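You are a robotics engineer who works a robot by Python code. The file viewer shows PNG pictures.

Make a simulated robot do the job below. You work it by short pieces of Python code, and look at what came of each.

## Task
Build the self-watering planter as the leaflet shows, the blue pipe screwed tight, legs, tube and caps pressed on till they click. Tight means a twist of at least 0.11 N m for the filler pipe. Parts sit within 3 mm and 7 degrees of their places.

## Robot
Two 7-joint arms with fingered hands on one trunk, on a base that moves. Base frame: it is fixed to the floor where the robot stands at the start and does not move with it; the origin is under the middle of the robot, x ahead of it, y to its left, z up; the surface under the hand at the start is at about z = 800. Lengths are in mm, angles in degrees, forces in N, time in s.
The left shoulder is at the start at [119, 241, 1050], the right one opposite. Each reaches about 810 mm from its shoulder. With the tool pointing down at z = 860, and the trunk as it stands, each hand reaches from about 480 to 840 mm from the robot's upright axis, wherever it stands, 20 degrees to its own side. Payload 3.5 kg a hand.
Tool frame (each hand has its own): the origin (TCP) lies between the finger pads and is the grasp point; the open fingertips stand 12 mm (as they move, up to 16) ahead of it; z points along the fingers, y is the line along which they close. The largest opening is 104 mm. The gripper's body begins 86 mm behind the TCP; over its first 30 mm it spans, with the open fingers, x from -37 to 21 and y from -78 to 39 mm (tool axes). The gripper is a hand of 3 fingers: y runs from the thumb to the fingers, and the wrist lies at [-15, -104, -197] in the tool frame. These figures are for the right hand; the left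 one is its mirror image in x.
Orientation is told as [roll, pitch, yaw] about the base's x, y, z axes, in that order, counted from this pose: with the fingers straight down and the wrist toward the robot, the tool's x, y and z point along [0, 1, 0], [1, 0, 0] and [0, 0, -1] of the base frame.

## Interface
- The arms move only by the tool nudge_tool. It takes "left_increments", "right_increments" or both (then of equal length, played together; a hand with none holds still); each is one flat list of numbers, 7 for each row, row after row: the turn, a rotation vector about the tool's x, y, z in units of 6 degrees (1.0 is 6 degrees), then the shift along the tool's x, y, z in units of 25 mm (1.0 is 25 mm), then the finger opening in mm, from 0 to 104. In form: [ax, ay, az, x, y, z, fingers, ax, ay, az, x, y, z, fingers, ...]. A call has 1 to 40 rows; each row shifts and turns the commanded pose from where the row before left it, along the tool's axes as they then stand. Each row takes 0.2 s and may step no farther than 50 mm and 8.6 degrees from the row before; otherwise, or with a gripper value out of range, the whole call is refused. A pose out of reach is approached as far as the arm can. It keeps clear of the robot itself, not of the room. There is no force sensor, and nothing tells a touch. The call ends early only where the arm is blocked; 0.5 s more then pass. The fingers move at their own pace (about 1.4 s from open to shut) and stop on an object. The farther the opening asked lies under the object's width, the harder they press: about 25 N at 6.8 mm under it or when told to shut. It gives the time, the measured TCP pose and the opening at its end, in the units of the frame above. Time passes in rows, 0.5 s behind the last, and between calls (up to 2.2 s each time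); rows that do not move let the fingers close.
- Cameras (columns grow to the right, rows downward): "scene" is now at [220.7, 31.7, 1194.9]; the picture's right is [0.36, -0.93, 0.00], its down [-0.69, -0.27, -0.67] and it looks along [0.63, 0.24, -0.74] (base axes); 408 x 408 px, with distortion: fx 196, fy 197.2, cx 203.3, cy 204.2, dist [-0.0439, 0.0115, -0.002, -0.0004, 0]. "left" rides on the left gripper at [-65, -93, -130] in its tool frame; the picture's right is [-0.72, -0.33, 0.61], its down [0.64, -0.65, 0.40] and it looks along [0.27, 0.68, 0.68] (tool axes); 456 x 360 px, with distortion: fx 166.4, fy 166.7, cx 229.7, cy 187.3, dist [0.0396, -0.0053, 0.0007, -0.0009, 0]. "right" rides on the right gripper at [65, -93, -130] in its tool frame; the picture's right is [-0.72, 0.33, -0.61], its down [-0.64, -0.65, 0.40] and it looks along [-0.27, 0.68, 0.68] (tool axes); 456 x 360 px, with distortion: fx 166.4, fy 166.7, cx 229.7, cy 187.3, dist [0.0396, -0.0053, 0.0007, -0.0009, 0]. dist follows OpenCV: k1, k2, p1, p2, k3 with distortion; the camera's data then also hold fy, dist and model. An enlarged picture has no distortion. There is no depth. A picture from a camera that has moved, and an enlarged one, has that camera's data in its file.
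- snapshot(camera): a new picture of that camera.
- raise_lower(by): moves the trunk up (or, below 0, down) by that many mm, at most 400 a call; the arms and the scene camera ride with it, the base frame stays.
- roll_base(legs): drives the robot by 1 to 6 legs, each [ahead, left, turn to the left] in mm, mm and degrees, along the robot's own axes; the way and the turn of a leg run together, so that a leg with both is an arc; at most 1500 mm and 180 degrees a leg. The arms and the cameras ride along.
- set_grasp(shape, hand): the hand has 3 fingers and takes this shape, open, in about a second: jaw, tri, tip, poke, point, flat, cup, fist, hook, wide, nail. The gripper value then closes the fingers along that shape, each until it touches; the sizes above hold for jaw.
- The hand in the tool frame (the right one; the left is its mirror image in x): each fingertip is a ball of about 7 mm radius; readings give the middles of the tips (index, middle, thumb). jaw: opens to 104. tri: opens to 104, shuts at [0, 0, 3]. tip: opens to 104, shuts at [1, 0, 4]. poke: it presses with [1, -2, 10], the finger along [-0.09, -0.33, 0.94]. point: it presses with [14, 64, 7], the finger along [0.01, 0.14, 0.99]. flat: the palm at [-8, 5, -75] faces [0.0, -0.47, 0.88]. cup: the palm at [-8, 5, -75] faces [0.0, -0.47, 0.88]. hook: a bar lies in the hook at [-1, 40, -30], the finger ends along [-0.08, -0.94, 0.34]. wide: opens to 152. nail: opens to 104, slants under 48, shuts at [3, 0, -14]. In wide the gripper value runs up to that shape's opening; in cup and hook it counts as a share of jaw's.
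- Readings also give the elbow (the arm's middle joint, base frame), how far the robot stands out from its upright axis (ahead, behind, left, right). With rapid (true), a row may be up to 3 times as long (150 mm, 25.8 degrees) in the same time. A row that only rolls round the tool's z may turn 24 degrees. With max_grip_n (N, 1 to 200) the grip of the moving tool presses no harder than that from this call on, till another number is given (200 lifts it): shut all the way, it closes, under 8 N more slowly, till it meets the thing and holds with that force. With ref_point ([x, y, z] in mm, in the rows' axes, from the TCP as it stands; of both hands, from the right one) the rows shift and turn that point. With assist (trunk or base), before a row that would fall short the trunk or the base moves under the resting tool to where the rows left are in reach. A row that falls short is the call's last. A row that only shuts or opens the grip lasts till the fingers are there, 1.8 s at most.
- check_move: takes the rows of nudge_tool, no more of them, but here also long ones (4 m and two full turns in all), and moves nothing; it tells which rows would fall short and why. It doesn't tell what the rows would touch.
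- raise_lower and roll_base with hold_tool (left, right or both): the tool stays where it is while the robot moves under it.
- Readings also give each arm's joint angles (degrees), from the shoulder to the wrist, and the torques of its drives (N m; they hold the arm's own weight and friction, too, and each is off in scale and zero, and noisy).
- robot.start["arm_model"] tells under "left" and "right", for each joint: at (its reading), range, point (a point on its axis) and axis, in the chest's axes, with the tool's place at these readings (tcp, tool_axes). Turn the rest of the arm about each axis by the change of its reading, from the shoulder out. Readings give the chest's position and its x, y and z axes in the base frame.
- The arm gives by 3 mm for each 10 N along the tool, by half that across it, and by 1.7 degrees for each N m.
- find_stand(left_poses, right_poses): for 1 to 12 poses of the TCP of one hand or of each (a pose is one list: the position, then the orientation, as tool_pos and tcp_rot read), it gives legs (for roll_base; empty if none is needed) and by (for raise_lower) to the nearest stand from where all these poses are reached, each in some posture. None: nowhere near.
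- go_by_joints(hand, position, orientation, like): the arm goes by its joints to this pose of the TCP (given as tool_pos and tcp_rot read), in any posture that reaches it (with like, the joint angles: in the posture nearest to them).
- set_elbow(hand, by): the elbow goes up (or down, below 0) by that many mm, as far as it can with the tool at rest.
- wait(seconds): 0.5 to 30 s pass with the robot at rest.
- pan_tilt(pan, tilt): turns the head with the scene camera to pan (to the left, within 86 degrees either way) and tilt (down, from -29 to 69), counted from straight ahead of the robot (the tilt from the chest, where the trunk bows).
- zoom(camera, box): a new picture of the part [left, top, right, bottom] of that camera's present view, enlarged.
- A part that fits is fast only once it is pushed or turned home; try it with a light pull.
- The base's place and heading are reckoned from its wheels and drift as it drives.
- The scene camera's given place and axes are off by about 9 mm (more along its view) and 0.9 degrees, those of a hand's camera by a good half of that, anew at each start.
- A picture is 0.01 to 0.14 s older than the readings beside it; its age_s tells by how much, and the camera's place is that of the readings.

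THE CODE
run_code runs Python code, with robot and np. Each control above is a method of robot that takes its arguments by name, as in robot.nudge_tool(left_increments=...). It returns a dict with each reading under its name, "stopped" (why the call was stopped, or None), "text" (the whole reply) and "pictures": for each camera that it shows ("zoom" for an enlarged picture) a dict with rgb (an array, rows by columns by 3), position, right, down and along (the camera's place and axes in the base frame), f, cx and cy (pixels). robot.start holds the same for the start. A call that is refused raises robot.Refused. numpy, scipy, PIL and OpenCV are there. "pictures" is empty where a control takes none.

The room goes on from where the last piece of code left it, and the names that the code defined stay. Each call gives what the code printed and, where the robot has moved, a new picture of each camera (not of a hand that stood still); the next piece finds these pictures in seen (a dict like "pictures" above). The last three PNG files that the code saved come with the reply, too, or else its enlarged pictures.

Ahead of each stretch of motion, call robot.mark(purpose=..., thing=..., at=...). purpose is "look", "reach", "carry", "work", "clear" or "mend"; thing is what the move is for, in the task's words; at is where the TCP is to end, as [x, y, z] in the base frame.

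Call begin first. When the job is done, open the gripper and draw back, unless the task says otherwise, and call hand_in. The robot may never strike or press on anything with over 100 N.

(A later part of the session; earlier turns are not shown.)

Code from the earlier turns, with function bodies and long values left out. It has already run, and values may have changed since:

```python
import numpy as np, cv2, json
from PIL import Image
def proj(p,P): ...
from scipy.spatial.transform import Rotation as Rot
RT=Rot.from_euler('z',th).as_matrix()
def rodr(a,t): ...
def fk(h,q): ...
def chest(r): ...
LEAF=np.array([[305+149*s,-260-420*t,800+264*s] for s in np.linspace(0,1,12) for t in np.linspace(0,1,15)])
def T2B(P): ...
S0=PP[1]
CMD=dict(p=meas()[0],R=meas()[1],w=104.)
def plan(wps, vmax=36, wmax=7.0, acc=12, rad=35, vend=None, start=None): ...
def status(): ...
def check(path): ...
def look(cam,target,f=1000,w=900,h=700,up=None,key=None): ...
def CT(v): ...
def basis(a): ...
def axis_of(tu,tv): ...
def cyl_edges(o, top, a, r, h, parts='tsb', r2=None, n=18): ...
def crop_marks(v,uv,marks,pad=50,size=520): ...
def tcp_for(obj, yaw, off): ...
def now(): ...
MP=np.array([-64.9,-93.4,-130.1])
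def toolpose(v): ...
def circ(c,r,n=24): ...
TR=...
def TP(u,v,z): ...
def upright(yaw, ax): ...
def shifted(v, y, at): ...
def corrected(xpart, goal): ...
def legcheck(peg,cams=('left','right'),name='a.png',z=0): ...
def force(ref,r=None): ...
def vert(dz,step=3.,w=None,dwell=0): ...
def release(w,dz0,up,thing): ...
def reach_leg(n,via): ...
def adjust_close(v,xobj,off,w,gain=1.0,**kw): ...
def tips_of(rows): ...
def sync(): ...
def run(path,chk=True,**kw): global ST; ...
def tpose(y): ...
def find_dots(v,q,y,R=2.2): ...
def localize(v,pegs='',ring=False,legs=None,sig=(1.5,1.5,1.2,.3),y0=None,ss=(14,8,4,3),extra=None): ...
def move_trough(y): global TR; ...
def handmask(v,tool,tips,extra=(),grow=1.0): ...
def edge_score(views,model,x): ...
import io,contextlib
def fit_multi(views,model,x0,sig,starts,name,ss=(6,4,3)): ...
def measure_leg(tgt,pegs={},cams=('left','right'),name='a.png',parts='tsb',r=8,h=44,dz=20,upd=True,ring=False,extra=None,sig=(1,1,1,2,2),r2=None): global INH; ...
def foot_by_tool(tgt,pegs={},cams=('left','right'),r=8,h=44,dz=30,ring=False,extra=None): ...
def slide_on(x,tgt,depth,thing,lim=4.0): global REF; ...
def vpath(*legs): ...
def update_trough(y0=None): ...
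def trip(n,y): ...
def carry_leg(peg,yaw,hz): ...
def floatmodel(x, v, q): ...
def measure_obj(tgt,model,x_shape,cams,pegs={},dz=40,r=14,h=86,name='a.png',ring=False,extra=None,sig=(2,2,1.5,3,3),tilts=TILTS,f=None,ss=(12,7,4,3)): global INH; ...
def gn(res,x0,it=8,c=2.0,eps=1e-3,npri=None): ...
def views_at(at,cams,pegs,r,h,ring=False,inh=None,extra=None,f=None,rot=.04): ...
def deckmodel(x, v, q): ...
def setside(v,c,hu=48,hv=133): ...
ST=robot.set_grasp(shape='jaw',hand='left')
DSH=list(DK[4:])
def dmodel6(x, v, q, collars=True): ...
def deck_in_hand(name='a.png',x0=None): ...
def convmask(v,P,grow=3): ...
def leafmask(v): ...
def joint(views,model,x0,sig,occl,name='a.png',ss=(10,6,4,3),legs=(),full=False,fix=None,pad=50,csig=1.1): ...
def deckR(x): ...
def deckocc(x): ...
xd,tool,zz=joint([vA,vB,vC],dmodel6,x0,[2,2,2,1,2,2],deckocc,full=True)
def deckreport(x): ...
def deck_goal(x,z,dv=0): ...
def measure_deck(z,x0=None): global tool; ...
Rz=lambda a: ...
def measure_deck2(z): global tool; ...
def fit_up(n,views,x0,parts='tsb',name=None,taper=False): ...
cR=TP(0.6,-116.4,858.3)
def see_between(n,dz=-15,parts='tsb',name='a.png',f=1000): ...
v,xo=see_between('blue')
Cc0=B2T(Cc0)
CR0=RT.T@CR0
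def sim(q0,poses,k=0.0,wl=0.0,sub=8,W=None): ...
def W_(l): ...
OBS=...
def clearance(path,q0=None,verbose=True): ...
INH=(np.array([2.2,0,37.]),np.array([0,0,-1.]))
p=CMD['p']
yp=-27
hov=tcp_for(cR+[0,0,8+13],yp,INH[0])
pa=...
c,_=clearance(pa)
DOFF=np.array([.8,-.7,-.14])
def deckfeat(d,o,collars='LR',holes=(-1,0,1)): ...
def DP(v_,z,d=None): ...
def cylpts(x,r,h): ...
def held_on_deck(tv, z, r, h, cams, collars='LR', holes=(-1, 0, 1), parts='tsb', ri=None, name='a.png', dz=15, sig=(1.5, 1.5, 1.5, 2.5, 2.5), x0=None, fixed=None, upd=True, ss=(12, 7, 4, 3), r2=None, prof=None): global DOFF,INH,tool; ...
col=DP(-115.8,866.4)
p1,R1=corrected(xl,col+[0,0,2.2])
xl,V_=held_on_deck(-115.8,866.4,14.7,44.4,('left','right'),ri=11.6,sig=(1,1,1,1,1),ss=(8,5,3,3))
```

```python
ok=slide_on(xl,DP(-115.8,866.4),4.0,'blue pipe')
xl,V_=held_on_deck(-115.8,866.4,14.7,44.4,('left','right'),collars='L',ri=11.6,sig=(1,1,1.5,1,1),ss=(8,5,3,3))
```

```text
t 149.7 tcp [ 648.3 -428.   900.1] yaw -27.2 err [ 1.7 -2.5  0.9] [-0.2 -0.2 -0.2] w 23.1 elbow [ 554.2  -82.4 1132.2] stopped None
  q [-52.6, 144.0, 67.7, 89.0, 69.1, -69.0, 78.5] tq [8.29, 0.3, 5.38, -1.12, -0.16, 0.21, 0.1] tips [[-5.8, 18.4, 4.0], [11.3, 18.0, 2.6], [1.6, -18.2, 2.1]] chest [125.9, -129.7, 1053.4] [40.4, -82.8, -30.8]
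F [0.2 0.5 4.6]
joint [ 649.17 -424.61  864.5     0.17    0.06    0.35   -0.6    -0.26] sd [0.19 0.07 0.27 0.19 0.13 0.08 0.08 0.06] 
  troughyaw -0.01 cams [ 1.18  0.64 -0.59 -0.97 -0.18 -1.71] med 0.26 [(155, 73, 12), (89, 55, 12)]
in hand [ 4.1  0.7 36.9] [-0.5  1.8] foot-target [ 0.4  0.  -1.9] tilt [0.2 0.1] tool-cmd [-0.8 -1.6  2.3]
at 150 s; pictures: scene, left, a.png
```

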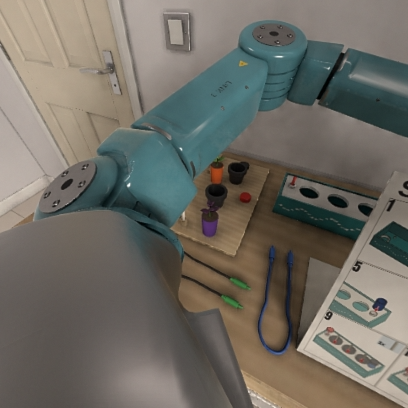

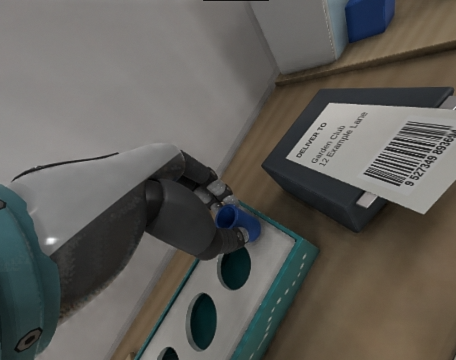

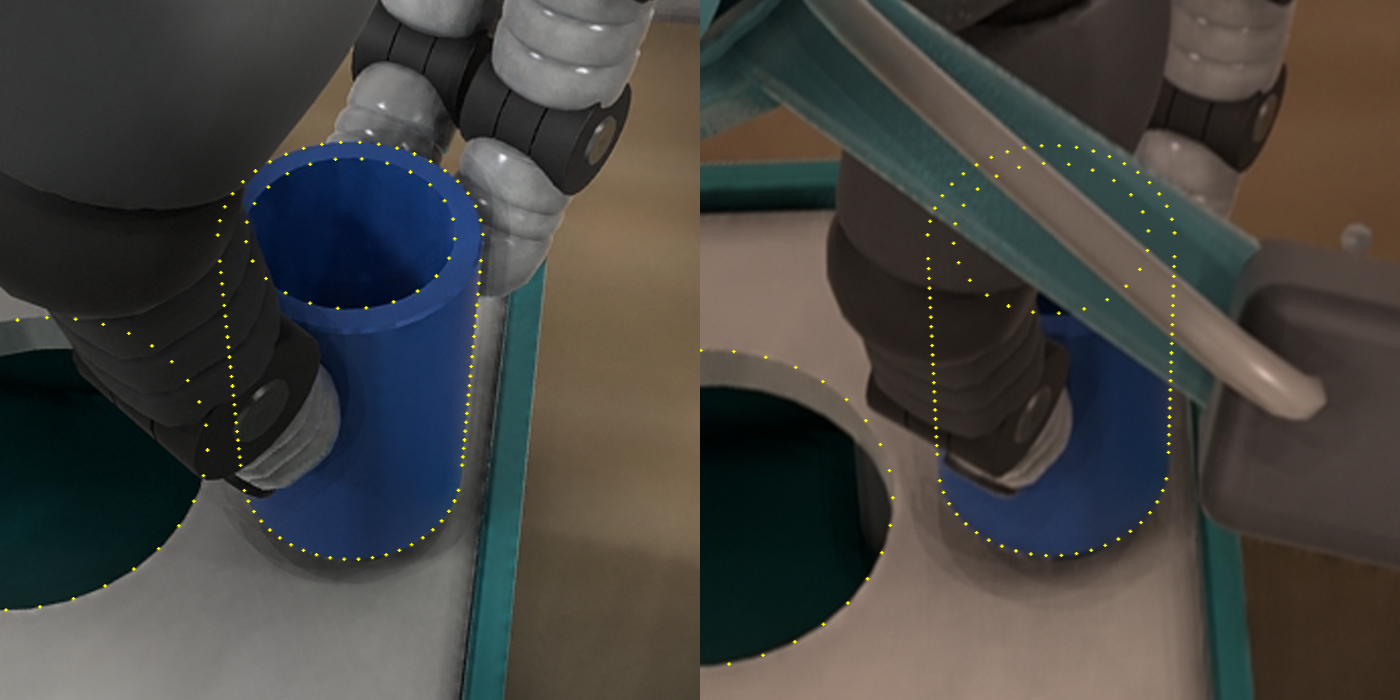

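```python
def turn_path(ang,dz,centre,w=None,step=8.2,p=None,R=None,drift=(0,0)):
    p=CMD['p'] if p is None else p; R=CMD['R'] if R is None else R; w=CMD['w'] if w is None else w
    n=int(np.ceil(abs(ang)/step+.8)); v=np.minimum(1,np.minimum(np.arange(n)+1,n-np.arange(n))*.6); s=np.cumsum(v)/v.sum(); c=np.r_[centre[:2],0]
    return [(c+Rz(ang*t)@(p-c)+[drift[0]*t,drift[1]*t,dz*t],Rz(ang*t)@R,w) for t in s]
def wrench(ref,r=None):
    r=r or ST; t,Rq,pts,axs=fk('left',r['left_joint angles']); J=np.c_[np.cross(axs,t-pts)/1000,axs]
    d=np.array(r['left_joint torques'])-np.array(ref['left_joint torques']); w=1/np.array([.35,.3,.3,.25,.1,.1,.04]); pri=np.diag(1/np.array([5,5,10,.15,.15,.5]))
    x=-np.linalg.lstsq(np.vstack([J*w[:,None],pri]),np.r_[d*w,np.zeros(6)],rcond=None)[0]; A=RT.T@chest(r)[1]; return np.r_[A@x[:3],A@x[3:]]
robot.mark(purpose='work',thing='blue pipe',at=list(T2B(CMD['p'])))
cen=CMD['p']+CMD['R']@INH[0]; print(cen-DP(-115.8,866.4))
pa=turn_path(-90,-.6,cen,drift=(-.5,-1.0)); print(len(pa),check(pa)[:100]); clearance(pa); run(pa)
xl,V_=held_on_deck(-115.8,866.4,14.7,44.4,('left','right'),collars='L',ri=11.6,sig=(1.5,1.5,1.5,1,1),ss=(10,6,3,3))
```

```text
[ 1.1  1.8 -4.1]
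12 every row is in reach
left fingertips at the last pose, as now bent (base frame): [[730.0, -241.0, 8
clear [(('cam', 'leaf'), 53), (('wrist', 'leaf'), 54), (('fore', 'leaf'), 67)] min elbow z 1088 max joint step 15 end q [-63. 144.  77.  53. 134. -69. -60.]
t 152.5 tcp [ 647.3 -421.5  901.1] yaw -117.2 err [ 0.5 -0.8  2.5] [ 0.   0.1 -0.2] w 23.2 elbow [ 562.7  -99.  1083.8] stopped None
  q [-65.5, 145.0, 81.5, 51.2, 130.6, -70.4, -59.7] tq [9.65, -0.73, 4.67, -0.94, 0.09, -0.02, -0.02] tips [[-5.8, 18.4, 4.0], [11.3, 18.0, 2.6], [-0.8, -17.8, 2.2]] chest [124.0, -130.0, 1056.0] [40.4, -82.8, -30.8]
joint [ 648.85 -423.91  863.93    0.13    0.19    0.35    0.21   -0.25] sd [0.11 0.09 0.1  0.12 0.11 0.13 0.09 0.09] 
  troughyaw -0.01 cams [ 0.56  0.06  0.33 -0.93 -0.23 -1.78] med 0.29 [(118, 53, 0), (130, 57, 12)]
in hand [ 3.2 -0.  35.8] [-0.6  1.3] foot-target [ 0.1 -0.1 -2.5] tilt [0.1 0.2] tool-cmd [ 0.1 -1.1  1.1]
at 153 s; pictures: scene, left, a.png
```

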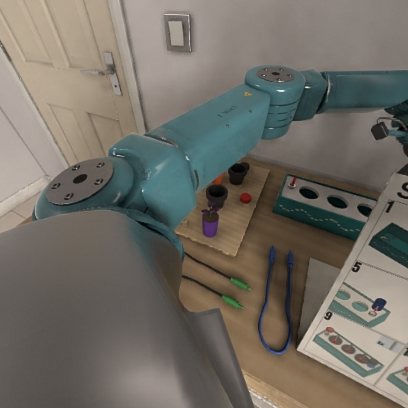

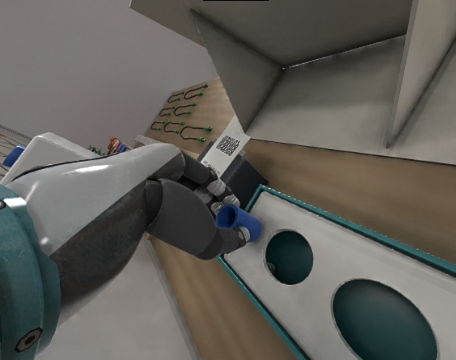

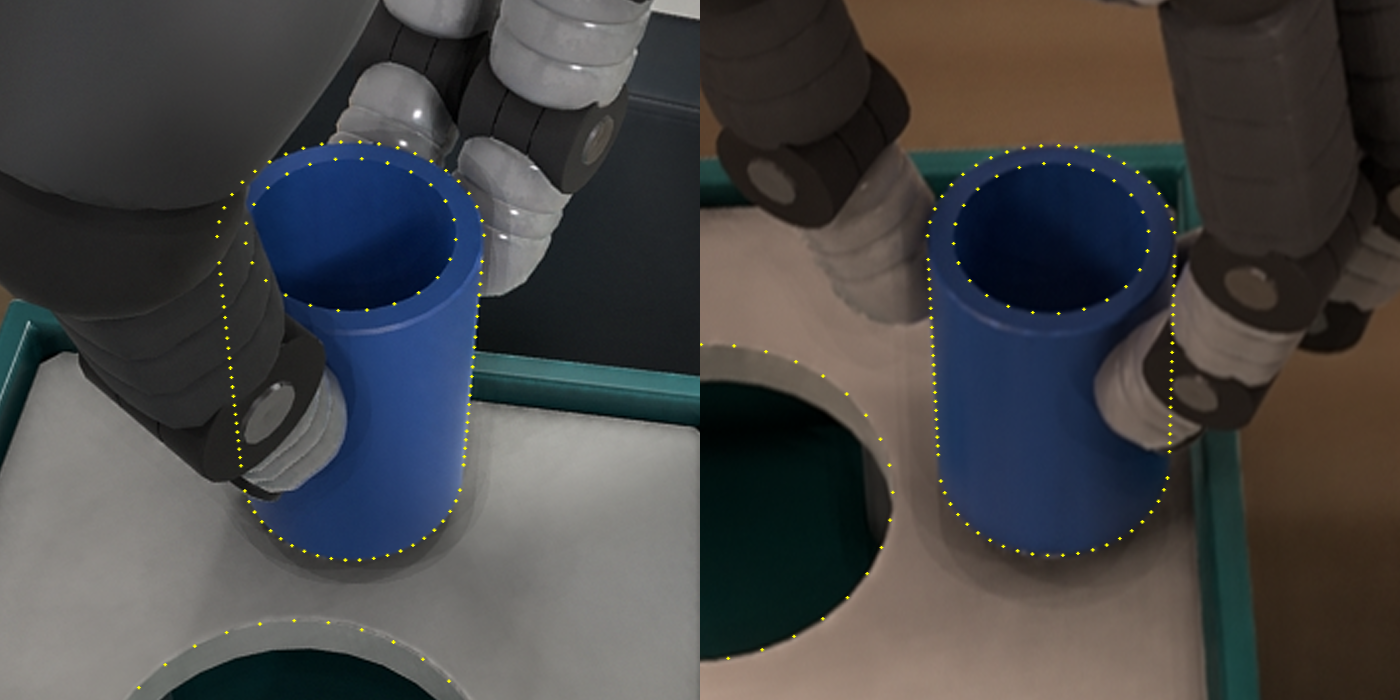

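```python
P_END=(CMD['p'].copy(),CMD['R'].copy()); cenE=CMD['p']+CMD['R']@INH[0]
def back_and_grip(up,ang=92,wg=18):
    p,R=CMD['p'],CMD['R']; c=p+R@np.array([3.4,.3,36.]); pa=[(p+[0,0,up],R,40)]
    pa+=turn_path(ang,0,c,40,p=p+[0,0,up],R=R,drift=(.5,1.0)); pa+=[(pa[-1][0],pa[-1][1],wg)]; return pa
def stroke(ang=-92,dz=-2.0):
    p,R=CMD['p'],CMD['R']; c=p+R@np.array([3.4,.3,36.]); return turn_path(ang,dz,c,drift=(-.5,-1.0))
pa=back_and_grip(1.0); clearance(pa); run(pa)
pa=stroke(-91); clearance(pa); run(pa)
xl,V_=held_on_deck(-115.8,866.4,14.7,44.4,('left','right'),collars='L',ri=11.6,sig=(1.5,1.5,1.5,1,1),ss=(10,6,3,3))
```

```text
clear [(('wrist', 'leaf'), 48), (('cam', 'leaf'), 53), (('fore', 'leaf'), 61)] min elbow z 1085 max joint step 15 end q [-47. 147.  58.  89.  74. -65.  83.]
t 157.9 tcp [ 647.5 -426.7  898.6] yaw -25.0 err [ 0.5 -2.2 -1. ] [-0.1  0.   0. ] w 23.1 elbow [ 545.3  -91.1 1153.2] stopped None
  q [-47.3, 147.2, 58.2, 88.7, 73.5, -64.6, 82.9] tq [10.67, -0.46, 7.11, -2.24, -0.37, -0.02, 0.04] tips [[-5.8, 18.4, 4.0], [12.1, 19.1, 3.2], [-0.8, -17.8, 2.2]] chest [125.9, -129.6, 1053.6] [40.4, -82.8, -30.8]
clear [(('wrist', 'leaf'), 53), (('cam', 'leaf'), 53), (('fore', 'leaf'), 66)] min elbow z 1089 max joint step 16 end q [-63. 144.  76.  54. 134. -67. -59.]
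t 160.7 tcp [ 647.2 -421.7  897.9] yaw -115.8 err [ 0.5 -1.   0.3] [-0.3  0.2  0.2] w 23.0 elbow [ 561.7  -90.6 1086.4] stopped None
  q [-64.1, 143.8, 78.8, 53.8, 132.0, -67.9, -58.3] tq [10.9, -0.5, 6.93, -0.91, 0.77, 0.17, 0.04] tips [[-5.8, 18.4, 4.0], [11.2, 19.3, 4.1], [-0.7, -17.9, 2.6]] chest [126.0, -129.6, 1053.4] [40.4, -82.8, -30.8]
joint [ 648.94 -423.3   863.22    0.03    0.22    0.38    0.79   -0.25] sd [0.11 0.09 0.1  0.12 0.11 0.13 0.09 0.09] 
  troughyaw -0.02 cams [ 0.36 -0.18  0.22 -0.79 -0.06 -1.7 ] med 0.31 [(116, 54, 0), (130, 58, 12)]
in hand [ 3.6  0.1 33.6] [-0.7  1.6] foot-target [ 0.1 -0.  -3.2] tilt [0.  0.2] tool-cmd [-0.2 -0.1 -0.8]
at 161 s; pictures: scene, a.png
```

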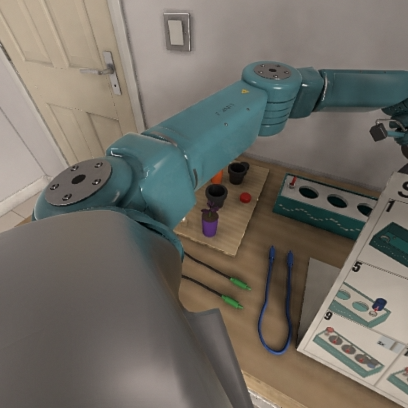

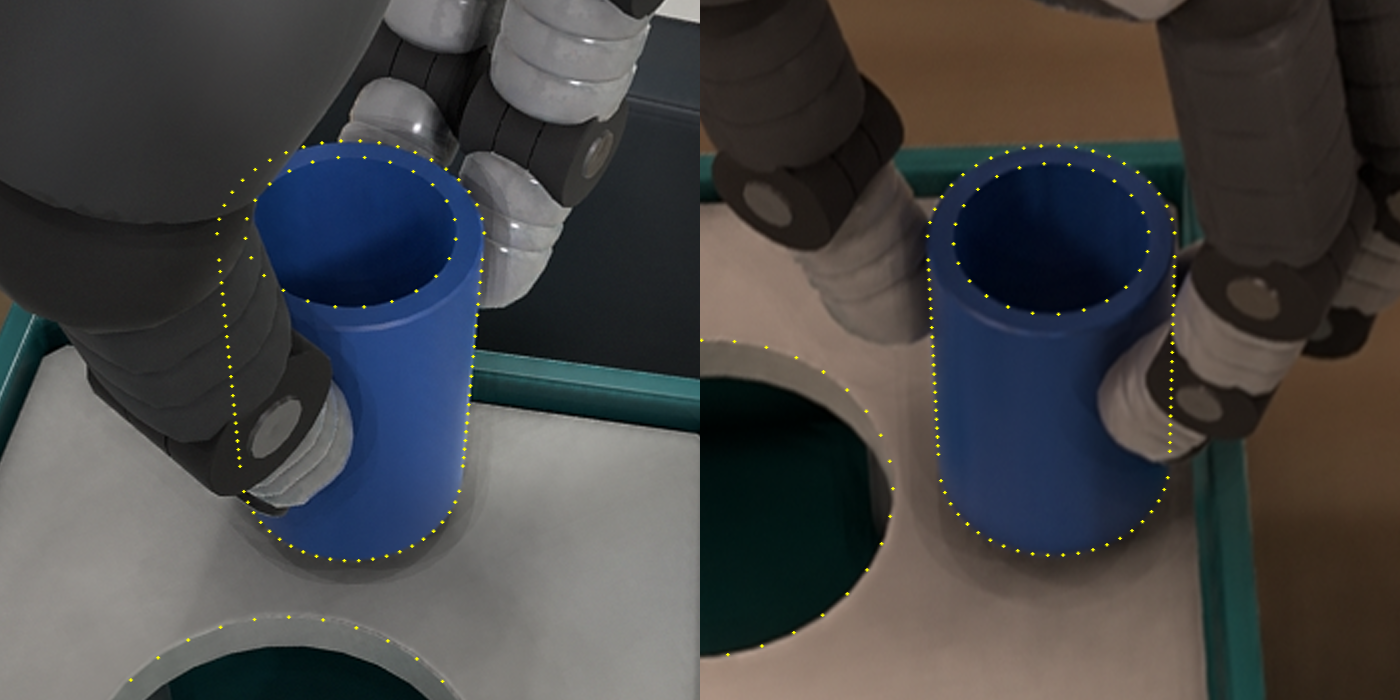

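```python
def quiet(f,*a,**k):
    with contextlib.redirect_stdout(io.StringIO()): return f(*a,**k)
def pipe_state():
    x,V_=quiet(held_on_deck,-115.8,866.4,14.7,44.4,('left','right'),collars='L',ri=11.6,sig=(1.5,1.5,1.5,1,1),ss=(12,6,3,3))
    v=look('scene',TP(-30,60,840),1500,900,700); v['mask']=leafmask(v); y=quiet(localize,v,legs=[],sig=(3,3,.5,.6))
    print('  foot z %.2f'%x[2],'off',(x[:3]-DP(-115.8,866.4))[:2],'in hand',INH[0],'deck',DOFF,'trough',y,'tq7',ST['left_joint torques'][4:],'tips',ST['left_fingertips']); return x
def cycle(gn_=7,ang=91):
    quiet(run,back_and_grip(1.3,ang),max_grip_n=gn_); quiet(run,stroke(-ang)); return pipe_state()
zs=[xl[2]]
for i in range(3):
    x=cycle(); zs.append(x[2])
    if zs[-2]-zs[-1]<0.45: break
print(zs); status()
```

```text
foot z 862.61 off [-0.1 -0.1] in hand [ 2.7 -0.9 34. ] deck [-0.2  0.8 -0.3] trough [-0.   0.2  0.2  0. ] tq7 [0.36, 0.45, 0.06] tips [[-5.7, 15.8, 3.8], [11.2, 17.1, 4.4], [0.1, -20.4, 2.7]]
  foot z 861.73 off [-0.  -0.2] in hand [ 2.1 -0.3 34.5] deck [-0.2  0.3 -0.3] trough [-0.1  0.   0.1 -0. ] tq7 [0.46, -0.07, 0.03] tips [[-5.8, 18.0, 4.0], [12.4, 17.0, 3.8], [0.2, -19.7, 2.8]]
  foot z 861.17 off [-0.  -0.1] in hand [ 3.  -0.3 32.9] deck [ 0.1  0.7 -0.3] trough [-0.1  0.1  0.1  0. ] tq7 [0.35, 0.2, 0.03] tips [[-5.9, 18.2, 3.4], [11.3, 18.7, 3.0], [0.3, -18.5, 2.3]]
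[np.float64(863.2210294098488), np.float64(862.6052876134578), np.float64(861.7279800428105), np.float64(861.1679285411032)]
t 182.3 tcp [ 647.5 -422.9  895.3] yaw -116.3 err [ 0.8 -2.2 -0.2] [-0.2 -0.  -0.3] w 24.0 elbow [ 563.5  -95.2 1085.5] stopped None
  q [-63.5, 144.2, 77.0, 53.5, 133.6, -67.4, -59.4] tq [10.66, -0.31, 5.78, -1.19, 0.35, 0.2, 0.03] tips [[-5.9, 18.2, 3.4], [11.3, 18.7, 3.0], [0.3, -18.5, 2.3]] chest [126.1, -131.4, 1053.0] [40.4, -82.8, -30.8]
at 182 s; pictures: scene, left, a.png
```

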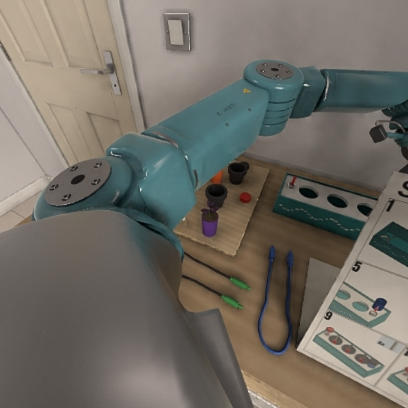

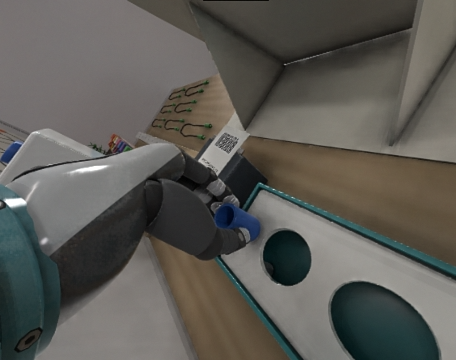

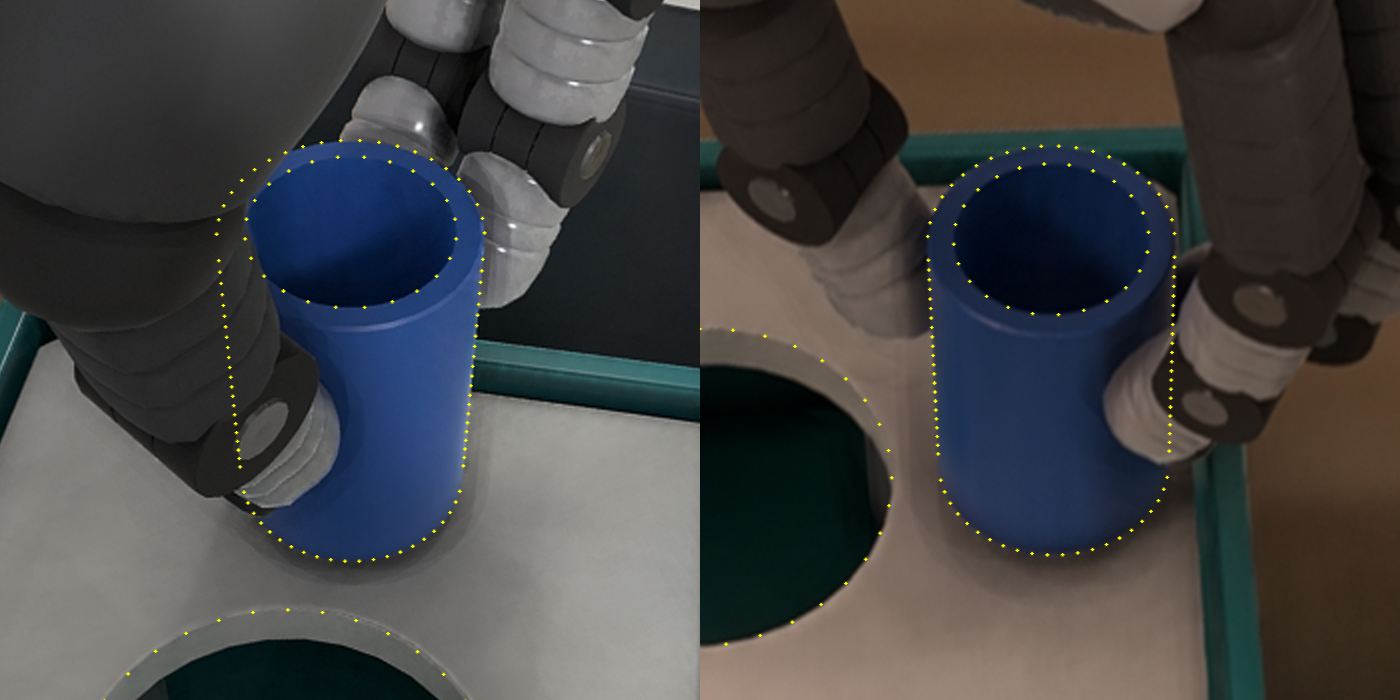

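```python
import inspect
robot.mark(purpose='work',thing='blue pipe',at=list(T2B(CMD['p'])))
for i in range(2):
    x=cycle(7,91); zs.append(x[2])
    if zs[-2]-zs[-1]<0.3: break
print(zs)
```

```text
foot z 860.38 off [-0.1 -0.1] in hand [ 3.4 -0.6 33.6] deck [-0.1  0.5 -0.3] trough [-0.1  0.   0.2  0. ] tq7 [0.31, 0.25, 0.1] tips [[-6.2, 16.7, 4.1], [11.4, 18.5, 3.5], [-0.3, -18.5, 2.4]]
  foot z 859.48 off [ 0.2 -0.1] in hand [ 3.3 -0.7 33.4] deck [ 0.5 -0.1 -0.3] trough [-0.1  0.   0.2 -0. ] tq7 [0.45, 0.24, 0.11] tips [[-6.1, 17.7, 4.2], [11.0, 17.9, 4.0], [-0.2, -19.6, 2.5]]
[np.float64(863.2210294098488), np.float64(862.6052876134578), np.float64(861.7279800428105), np.float64(861.1679285411032), np.float64(860.381245392009), np.float64(859.4789828906522)]
at 197 s; pictures: scene, a.png
```

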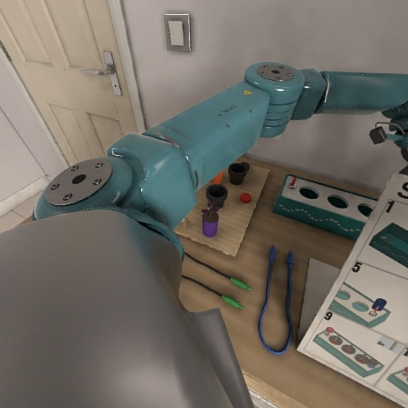

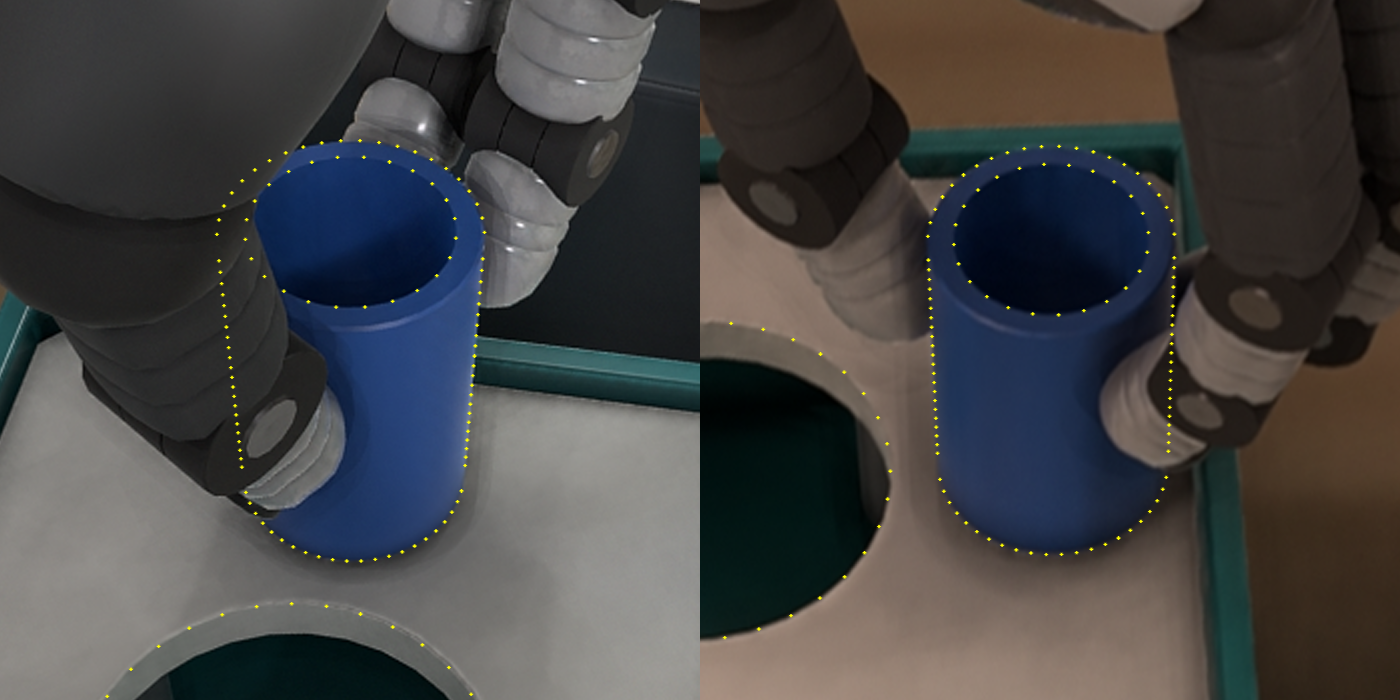

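```python
quiet(run,back_and_grip(1.3,91),max_grip_n=7); G0=ST; print(ST['left_joint torques'])
quiet(run,stroke(-91)); x=pipe_state(); zs.append(x[2]); print(ST['left_joint torques'], ST['left_joint angles'])
```

```text
[10.53, -0.13, 7.55, -1.66, -0.36, 0.15, 0.08]
  foot z 858.79 off [ 0. -0.] in hand [ 2.4 -0.6 32.7] deck [-0.   0.9 -0.3] trough [-0.1  0.1  0.2  0. ] tq7 [-0.05, 0.23, 0.0] tips [[-6.1, 17.7, 4.2], [11.9, 17.9, 3.8], [-0.9, -19.9, 2.8]]
[10.89, -1.59, 4.98, -0.98, -0.05, 0.23, 0.0] [-63.6, 144.0, 76.7, 54.0, 133.5, -66.7, -58.9]
at 204 s; pictures: scene, a.png
```

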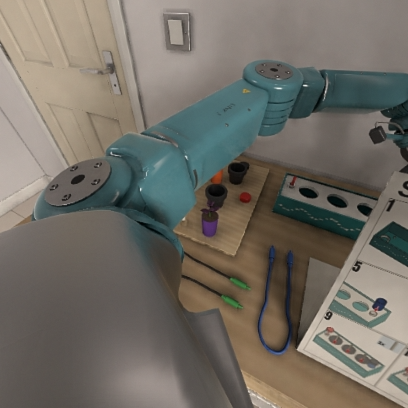

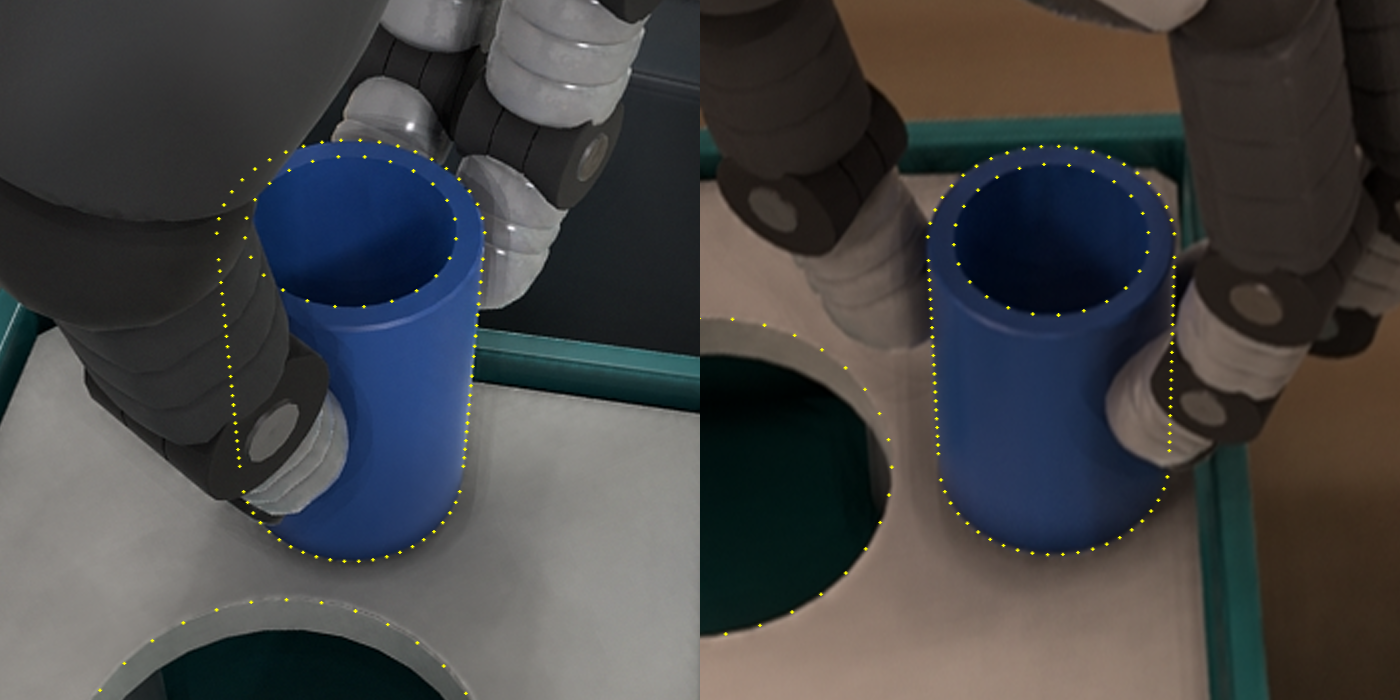

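```python
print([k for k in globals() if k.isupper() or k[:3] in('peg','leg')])
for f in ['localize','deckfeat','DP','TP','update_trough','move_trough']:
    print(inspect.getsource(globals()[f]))
print(TR)
t,Rq,pts,axs=fk('left',ST['left_joint angles']); A=RT.T@chest(ST)[1]; print((A@axs.T).T)
t,Rq,pts,axs=fk('left',G0['left_joint angles']); print((A@axs.T).T)
```

```text
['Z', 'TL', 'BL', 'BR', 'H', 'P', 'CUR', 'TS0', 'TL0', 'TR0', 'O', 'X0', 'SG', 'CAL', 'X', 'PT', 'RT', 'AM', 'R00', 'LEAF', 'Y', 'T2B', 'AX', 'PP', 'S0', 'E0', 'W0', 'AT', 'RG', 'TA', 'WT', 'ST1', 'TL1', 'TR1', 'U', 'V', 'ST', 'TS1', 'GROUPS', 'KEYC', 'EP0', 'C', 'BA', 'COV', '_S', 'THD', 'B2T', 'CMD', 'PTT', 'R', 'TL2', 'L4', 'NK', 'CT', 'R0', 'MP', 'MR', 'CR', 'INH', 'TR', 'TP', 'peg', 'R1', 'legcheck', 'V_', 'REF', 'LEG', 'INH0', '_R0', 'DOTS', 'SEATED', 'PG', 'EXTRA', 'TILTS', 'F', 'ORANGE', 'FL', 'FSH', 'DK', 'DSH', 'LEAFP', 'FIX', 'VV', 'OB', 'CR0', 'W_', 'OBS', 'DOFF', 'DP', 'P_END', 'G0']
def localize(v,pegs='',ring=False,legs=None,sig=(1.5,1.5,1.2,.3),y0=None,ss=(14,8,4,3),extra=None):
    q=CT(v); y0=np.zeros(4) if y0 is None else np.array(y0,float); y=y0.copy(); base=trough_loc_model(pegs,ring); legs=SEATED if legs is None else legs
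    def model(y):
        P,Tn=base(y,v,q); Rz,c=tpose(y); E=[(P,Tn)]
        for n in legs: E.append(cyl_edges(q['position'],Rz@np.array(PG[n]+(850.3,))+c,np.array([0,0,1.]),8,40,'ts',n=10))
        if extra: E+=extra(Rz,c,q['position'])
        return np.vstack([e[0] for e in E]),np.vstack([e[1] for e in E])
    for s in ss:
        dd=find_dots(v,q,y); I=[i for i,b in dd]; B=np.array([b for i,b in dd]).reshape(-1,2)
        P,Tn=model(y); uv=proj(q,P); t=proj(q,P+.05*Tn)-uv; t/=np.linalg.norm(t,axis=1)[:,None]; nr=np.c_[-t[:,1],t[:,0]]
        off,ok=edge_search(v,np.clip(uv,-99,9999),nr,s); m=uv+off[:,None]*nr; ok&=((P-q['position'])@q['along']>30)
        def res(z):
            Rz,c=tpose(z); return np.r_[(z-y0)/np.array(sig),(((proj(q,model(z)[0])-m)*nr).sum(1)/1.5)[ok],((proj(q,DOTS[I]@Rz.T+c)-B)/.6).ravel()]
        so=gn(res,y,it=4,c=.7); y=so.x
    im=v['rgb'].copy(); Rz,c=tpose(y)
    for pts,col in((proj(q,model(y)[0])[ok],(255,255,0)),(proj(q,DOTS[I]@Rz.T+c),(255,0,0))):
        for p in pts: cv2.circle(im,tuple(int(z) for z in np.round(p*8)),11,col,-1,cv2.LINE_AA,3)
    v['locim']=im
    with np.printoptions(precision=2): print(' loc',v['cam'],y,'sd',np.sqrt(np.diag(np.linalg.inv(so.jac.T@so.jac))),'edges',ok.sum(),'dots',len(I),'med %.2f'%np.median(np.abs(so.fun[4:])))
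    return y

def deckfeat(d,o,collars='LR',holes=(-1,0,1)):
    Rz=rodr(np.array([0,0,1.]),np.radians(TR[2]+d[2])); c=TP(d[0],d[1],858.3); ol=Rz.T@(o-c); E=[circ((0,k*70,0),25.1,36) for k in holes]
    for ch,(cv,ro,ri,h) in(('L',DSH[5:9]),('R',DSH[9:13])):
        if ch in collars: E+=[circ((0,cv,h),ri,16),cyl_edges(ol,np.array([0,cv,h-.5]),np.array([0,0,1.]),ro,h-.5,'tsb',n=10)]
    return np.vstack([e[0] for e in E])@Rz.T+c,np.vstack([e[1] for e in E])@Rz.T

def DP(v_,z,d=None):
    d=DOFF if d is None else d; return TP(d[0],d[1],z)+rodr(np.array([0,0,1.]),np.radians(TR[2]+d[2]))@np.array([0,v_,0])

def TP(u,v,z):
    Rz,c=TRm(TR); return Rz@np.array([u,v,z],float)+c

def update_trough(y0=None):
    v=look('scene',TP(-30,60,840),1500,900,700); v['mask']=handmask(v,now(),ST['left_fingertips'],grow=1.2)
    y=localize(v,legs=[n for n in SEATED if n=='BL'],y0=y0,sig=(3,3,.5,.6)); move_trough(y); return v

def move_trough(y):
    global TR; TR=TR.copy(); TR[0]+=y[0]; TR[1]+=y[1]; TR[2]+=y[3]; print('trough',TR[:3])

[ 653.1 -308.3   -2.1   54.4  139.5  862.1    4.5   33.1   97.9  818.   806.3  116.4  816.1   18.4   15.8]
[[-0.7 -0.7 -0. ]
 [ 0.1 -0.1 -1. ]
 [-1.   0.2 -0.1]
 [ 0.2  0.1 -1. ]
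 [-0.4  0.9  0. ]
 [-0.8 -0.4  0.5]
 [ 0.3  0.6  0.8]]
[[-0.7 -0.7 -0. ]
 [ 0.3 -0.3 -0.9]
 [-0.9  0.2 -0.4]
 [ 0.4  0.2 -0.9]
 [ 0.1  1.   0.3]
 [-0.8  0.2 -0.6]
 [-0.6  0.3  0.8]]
at 204 s; pictures: none, as the robot has not moved
```

```python
def trough_y():
    v=look('scene',TP(-30,60,840),1500,900,700); v['mask']=leafmask(v); return quiet(localize,v,legs=[],sig=(4,4,.5,2.5),ss=(20,10,5,3))
Y0=trough_y(); print(Y0)
robot.mark(purpose='work',thing='blue pipe',at=list(T2B(CMD['p'])))
quiet(run,back_and_grip(1.0,91),max_grip_n=12); G0=ST; print(ST['left_joint torques'],ST['left_fingertips'])
def tstep(a,dz):
    p,R=CMD['p'],CMD['R']; c=p+R@np.array([3.0,.3,36.]); c[2]=0
    n=int(np.ceil(abs(a)/8.3)); pa=[(c+Rz(a*t)@(p-c)+np.array([.5,1.,0])*a*t/91+[0,0,dz*t],Rz(a*t)@R,CMD['w']) for t in (np.arange(n)+1)/n]
    quiet(run,pa); y=trough_y()-Y0
    with np.printoptions(precision=2): print('yaw cmd %.0f'%np.degrees(np.arctan2(CMD['R'][1,1],CMD['R'][0,1])),'wrench',wrench(G0),'tq',ST['left_joint torques'][4:],'trough',y,'tips',np.array(ST['left_fingertips'])[:,:2].ravel())
    return y
for i in range(7):
    y=tstep(-8.2,-2.5 if i==0 else -1.0 if i==1 else -.1)
    if abs(y[3])>.5: break
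```

```text
[-0.1  0.1  0.2  0. ]
[10.73, -0.19, 7.29, -2.21, -0.56, -0.01, 0.05] [[-6.9, 17.7, 4.1], [11.4, 18.1, 4.0], [0.4, -19.0, 3.2]]
yaw cmd -33 wrench [ 0.86 -2.55  1.53  0.1  -0.    0.02] tq [-0.24, -0.38, 0.0] trough [ 0.04  0.01  0.03 -0.03] tips [ -6.9  17.7  12.2  17.9  -1.8 -19.2]
yaw cmd -41 wrench [-1.48 -0.01  4.04  0.15 -0.12  0.27] tq [-0.45, -0.01, -0.1] trough [-0.07 -0.02  0.01  0.  ] tips [ -6.9  17.7  10.8  17.1  -2.9 -19.2]
yaw cmd -50 wrench [-2.31  1.81  4.86  0.21 -0.23  0.45] tq [-0.51, 0.33, -0.14] trough [-0.07 -0.05 -0.03  0.  ] tips [ -6.2  16.4  11.4  16.8  -2.9 -19.2]
yaw cmd -58 wrench [-1.84  1.89  3.68  0.23 -0.19  0.4 ] tq [-0.59, 0.39, -0.11] trough [ 0.12 -0.02 -0.09 -0.02] tips [ -6.2  16.4  11.4  16.8  -2.6 -18.5]
yaw cmd -66 wrench [-1.5   1.93  4.58  0.35 -0.38  0.7 ] tq [-0.3, 0.48, -0.24] trough [-0.01 -0.15  0.   -0.  ] tips [ -6.2  16.4  11.5  17.5  -2.4 -19.1]
yaw cmd -74 wrench [-4.51  1.62  4.05  0.33 -0.24  0.44] tq [-1.04, 0.36, -0.24] trough [-0.01  0.04  0.02  0.03] tips [ -6.5  13.3  11.4  16.7  -1.  -17.3]
yaw cmd -82 wrench [-2.98  1.91  3.29  0.28 -0.22  0.43] tq [-0.75, 0.44, -0.24] trough [ 0.44 -0.11 -0.05  0.11] tips [ -6.6  14.   11.4  16.7  -3.1 -16.5]
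at 214 s; pictures: scene, left, 2964_zoom.png, 2965_zoom.png, 2966_zoom.png
```

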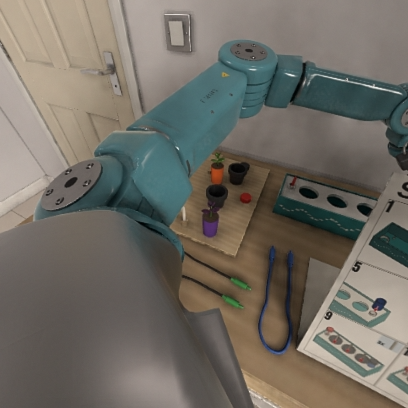

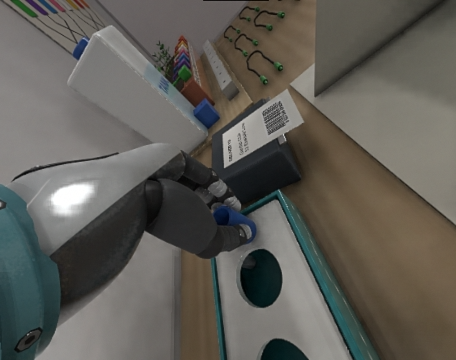

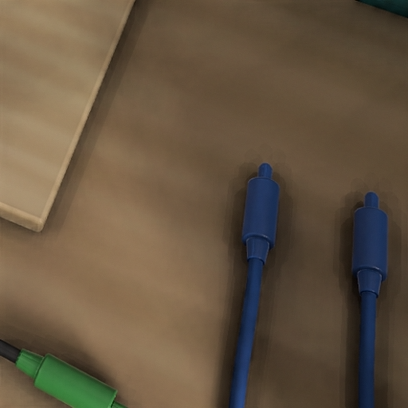

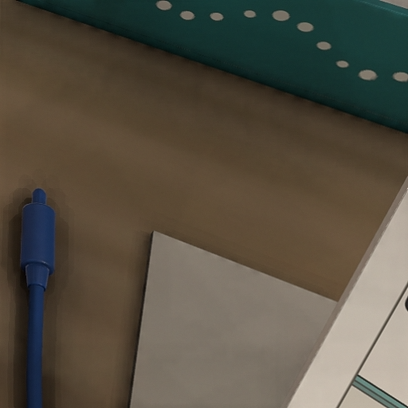

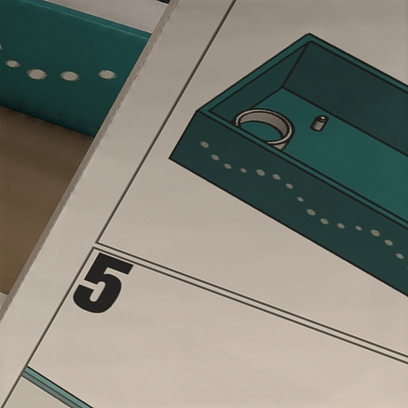

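```python
x=pipe_state(); zs.append(x[2])
t,Rq,pts,axs=fk('left',ST['left_joint angles']); print('axes in tool',(Rq.T@axs.T).T[4:],'pts',(Rq.T@(pts-t).T).T[4:])
```

```text
foot z 859.50 off [-3.2 -1.4] in hand [ 4.2 -0.3 29.9] deck [ 1.   1.3 -0.2] trough [ 0.3 -0.   0.1  0.1] tq7 [-0.75, 0.44, -0.24] tips [[-6.6, 14.0, 3.7], [11.4, 16.7, 3.2], [-3.1, -16.5, 2.0]]
axes in tool [[-0.1 -1.  -0.1]
 [-1.   0.1 -0. ]
 [ 0.  -0.6 -0.8]] pts [[   4.8 -291.5 -224.3]
 [  15.1 -104.4 -197.3]
 [  15.1  -71.3 -153.3]]
at 214 s; pictures: a.png
```

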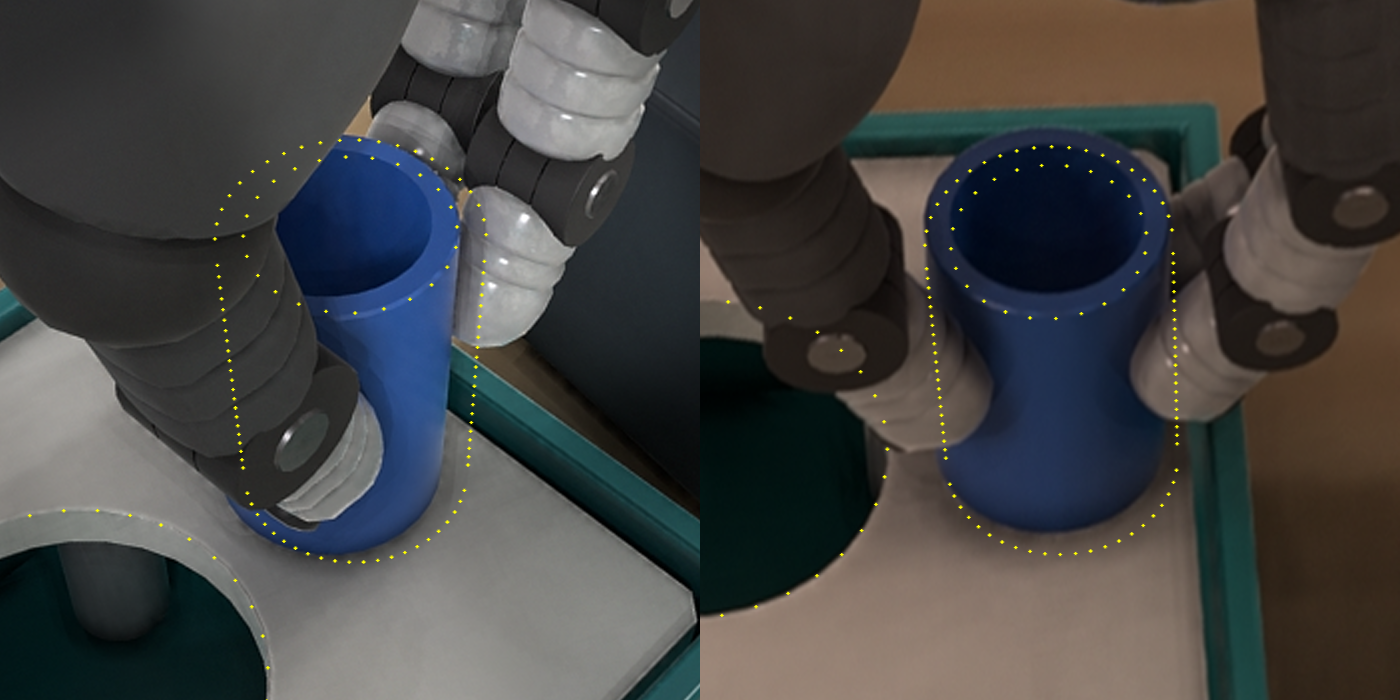

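```python
DOFF=np.array([0.2,0.7,-.3])
def pipe_state(z0=858.6):
    x,V_=quiet(held_on_deck,-115.8,866.4,14.7,44.4,('left','right'),collars='L',ri=11.6,sig=(1.5,1.5,1.5,1,1),ss=(14,8,4,3,3),x0=np.r_[DP(-115.8,z0),0,0])
    v=look('scene',TP(-30,60,840),1500,900,700); v['mask']=leafmask(v); y=quiet(localize,v,legs=[],sig=(3,3,.5,.6))
    print('  foot z %.2f'%x[2],'off',(x[:3]-DP(-115.8,866.4))[:2],'tilt',x[3:5],'in hand',INH[0],'deck',DOFF,'trough',y,'tq7',ST['left_joint torques'][4:],'tips',ST['left_fingertips']); return x
x=pipe_state(); zs[-1]=x[2]
print(now()[0]-CMD['p'], np.degrees(Rot.from_matrix(now()[1]@CMD['R'].T).as_rotvec()))
```

```text
foot z 859.01 off [ 0. -0.] tilt [0.  0.1] in hand [ 7.6 -1.2 30.5] deck [ 1.1  1.3 -0.1] trough [ 0.3 -0.   0.1  0.1] tq7 [-0.75, 0.44, -0.24] tips [[-6.6, 14.0, 3.7], [11.4, 16.7, 3.2], [-3.1, -16.5, 2.0]]
now [ 644.83 -424.71  888.97] err [-1.33 -2.42 -1.43] [-0.17  0.2   0.14]
now [ 644.83 -424.71  888.97] err [-1.33 -2.42 -1.43] [-0.17  0.2   0.14]
[-1.3 -2.4 -1.4] [-0.2  0.2  0.1]
at 214 s; pictures: a.png
```

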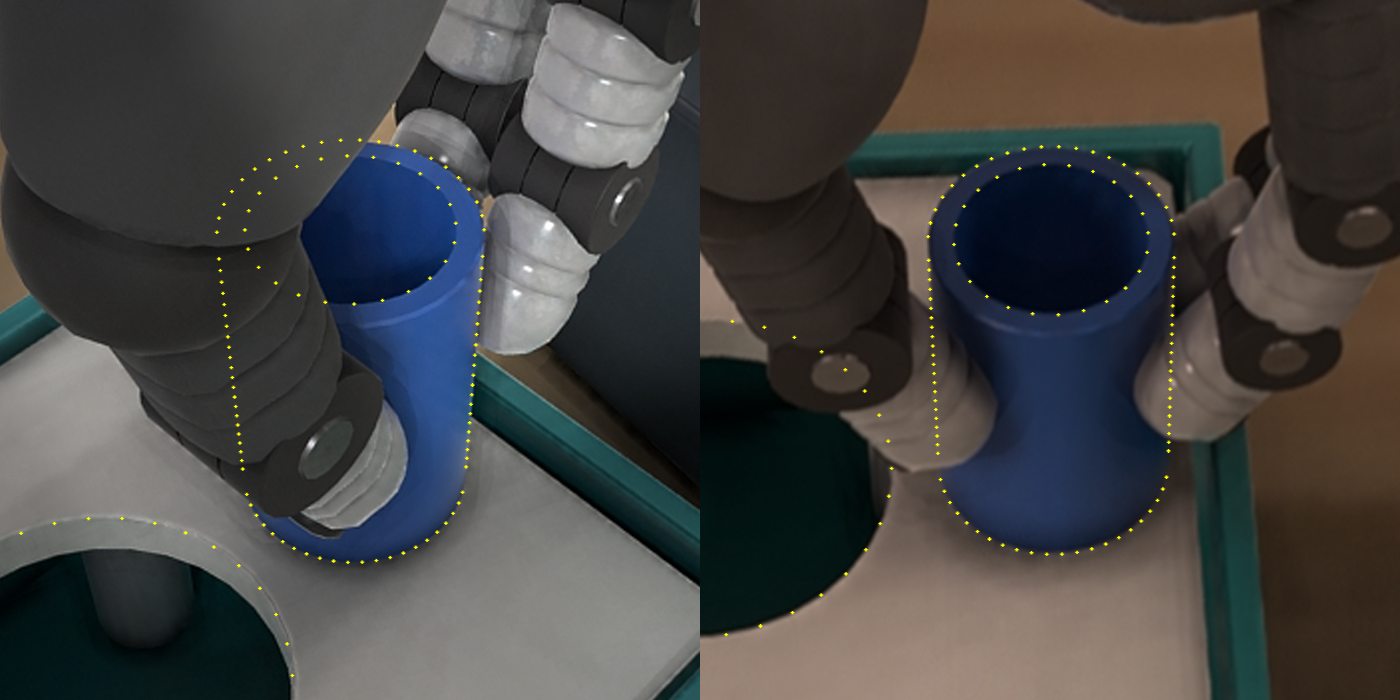

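```python
L1=ST
robot.mark(purpose='work',thing='blue pipe',at=list(T2B(CMD['p'])))
p,R=CMD['p'],CMD['R']
quiet(run,[(p,R,40)]); U1=ST
with np.printoptions(precision=2): print('load was',wrench(U1,L1),L1['left_joint torques'],U1['left_joint torques'])
x=pipe_state()
```

```text
load was [-3.8   0.08  2.8  -0.16  0.13  0.12] [9.64, -0.67, 6.07, -2.58, -0.75, 0.44, -0.24] [10.35, 0.02, 8.05, -1.3, 0.18, 0.74, 0.1]
  foot z 858.69 off [ 0.3 -0.1] tilt [0.1 0.1] in hand [ 5.3 -0.9 29.7] deck [ 1.1  1.3 -0.1] trough [ 0.3 -0.   0.2  0.1] tq7 [0.18, 0.74, 0.1] tips [[-5.7, 27.3, 3.9], [11.1, 27.2, 4.2], [0.3, -27.2, 2.6]]
at 215 s; pictures: scene, left, a.png
```

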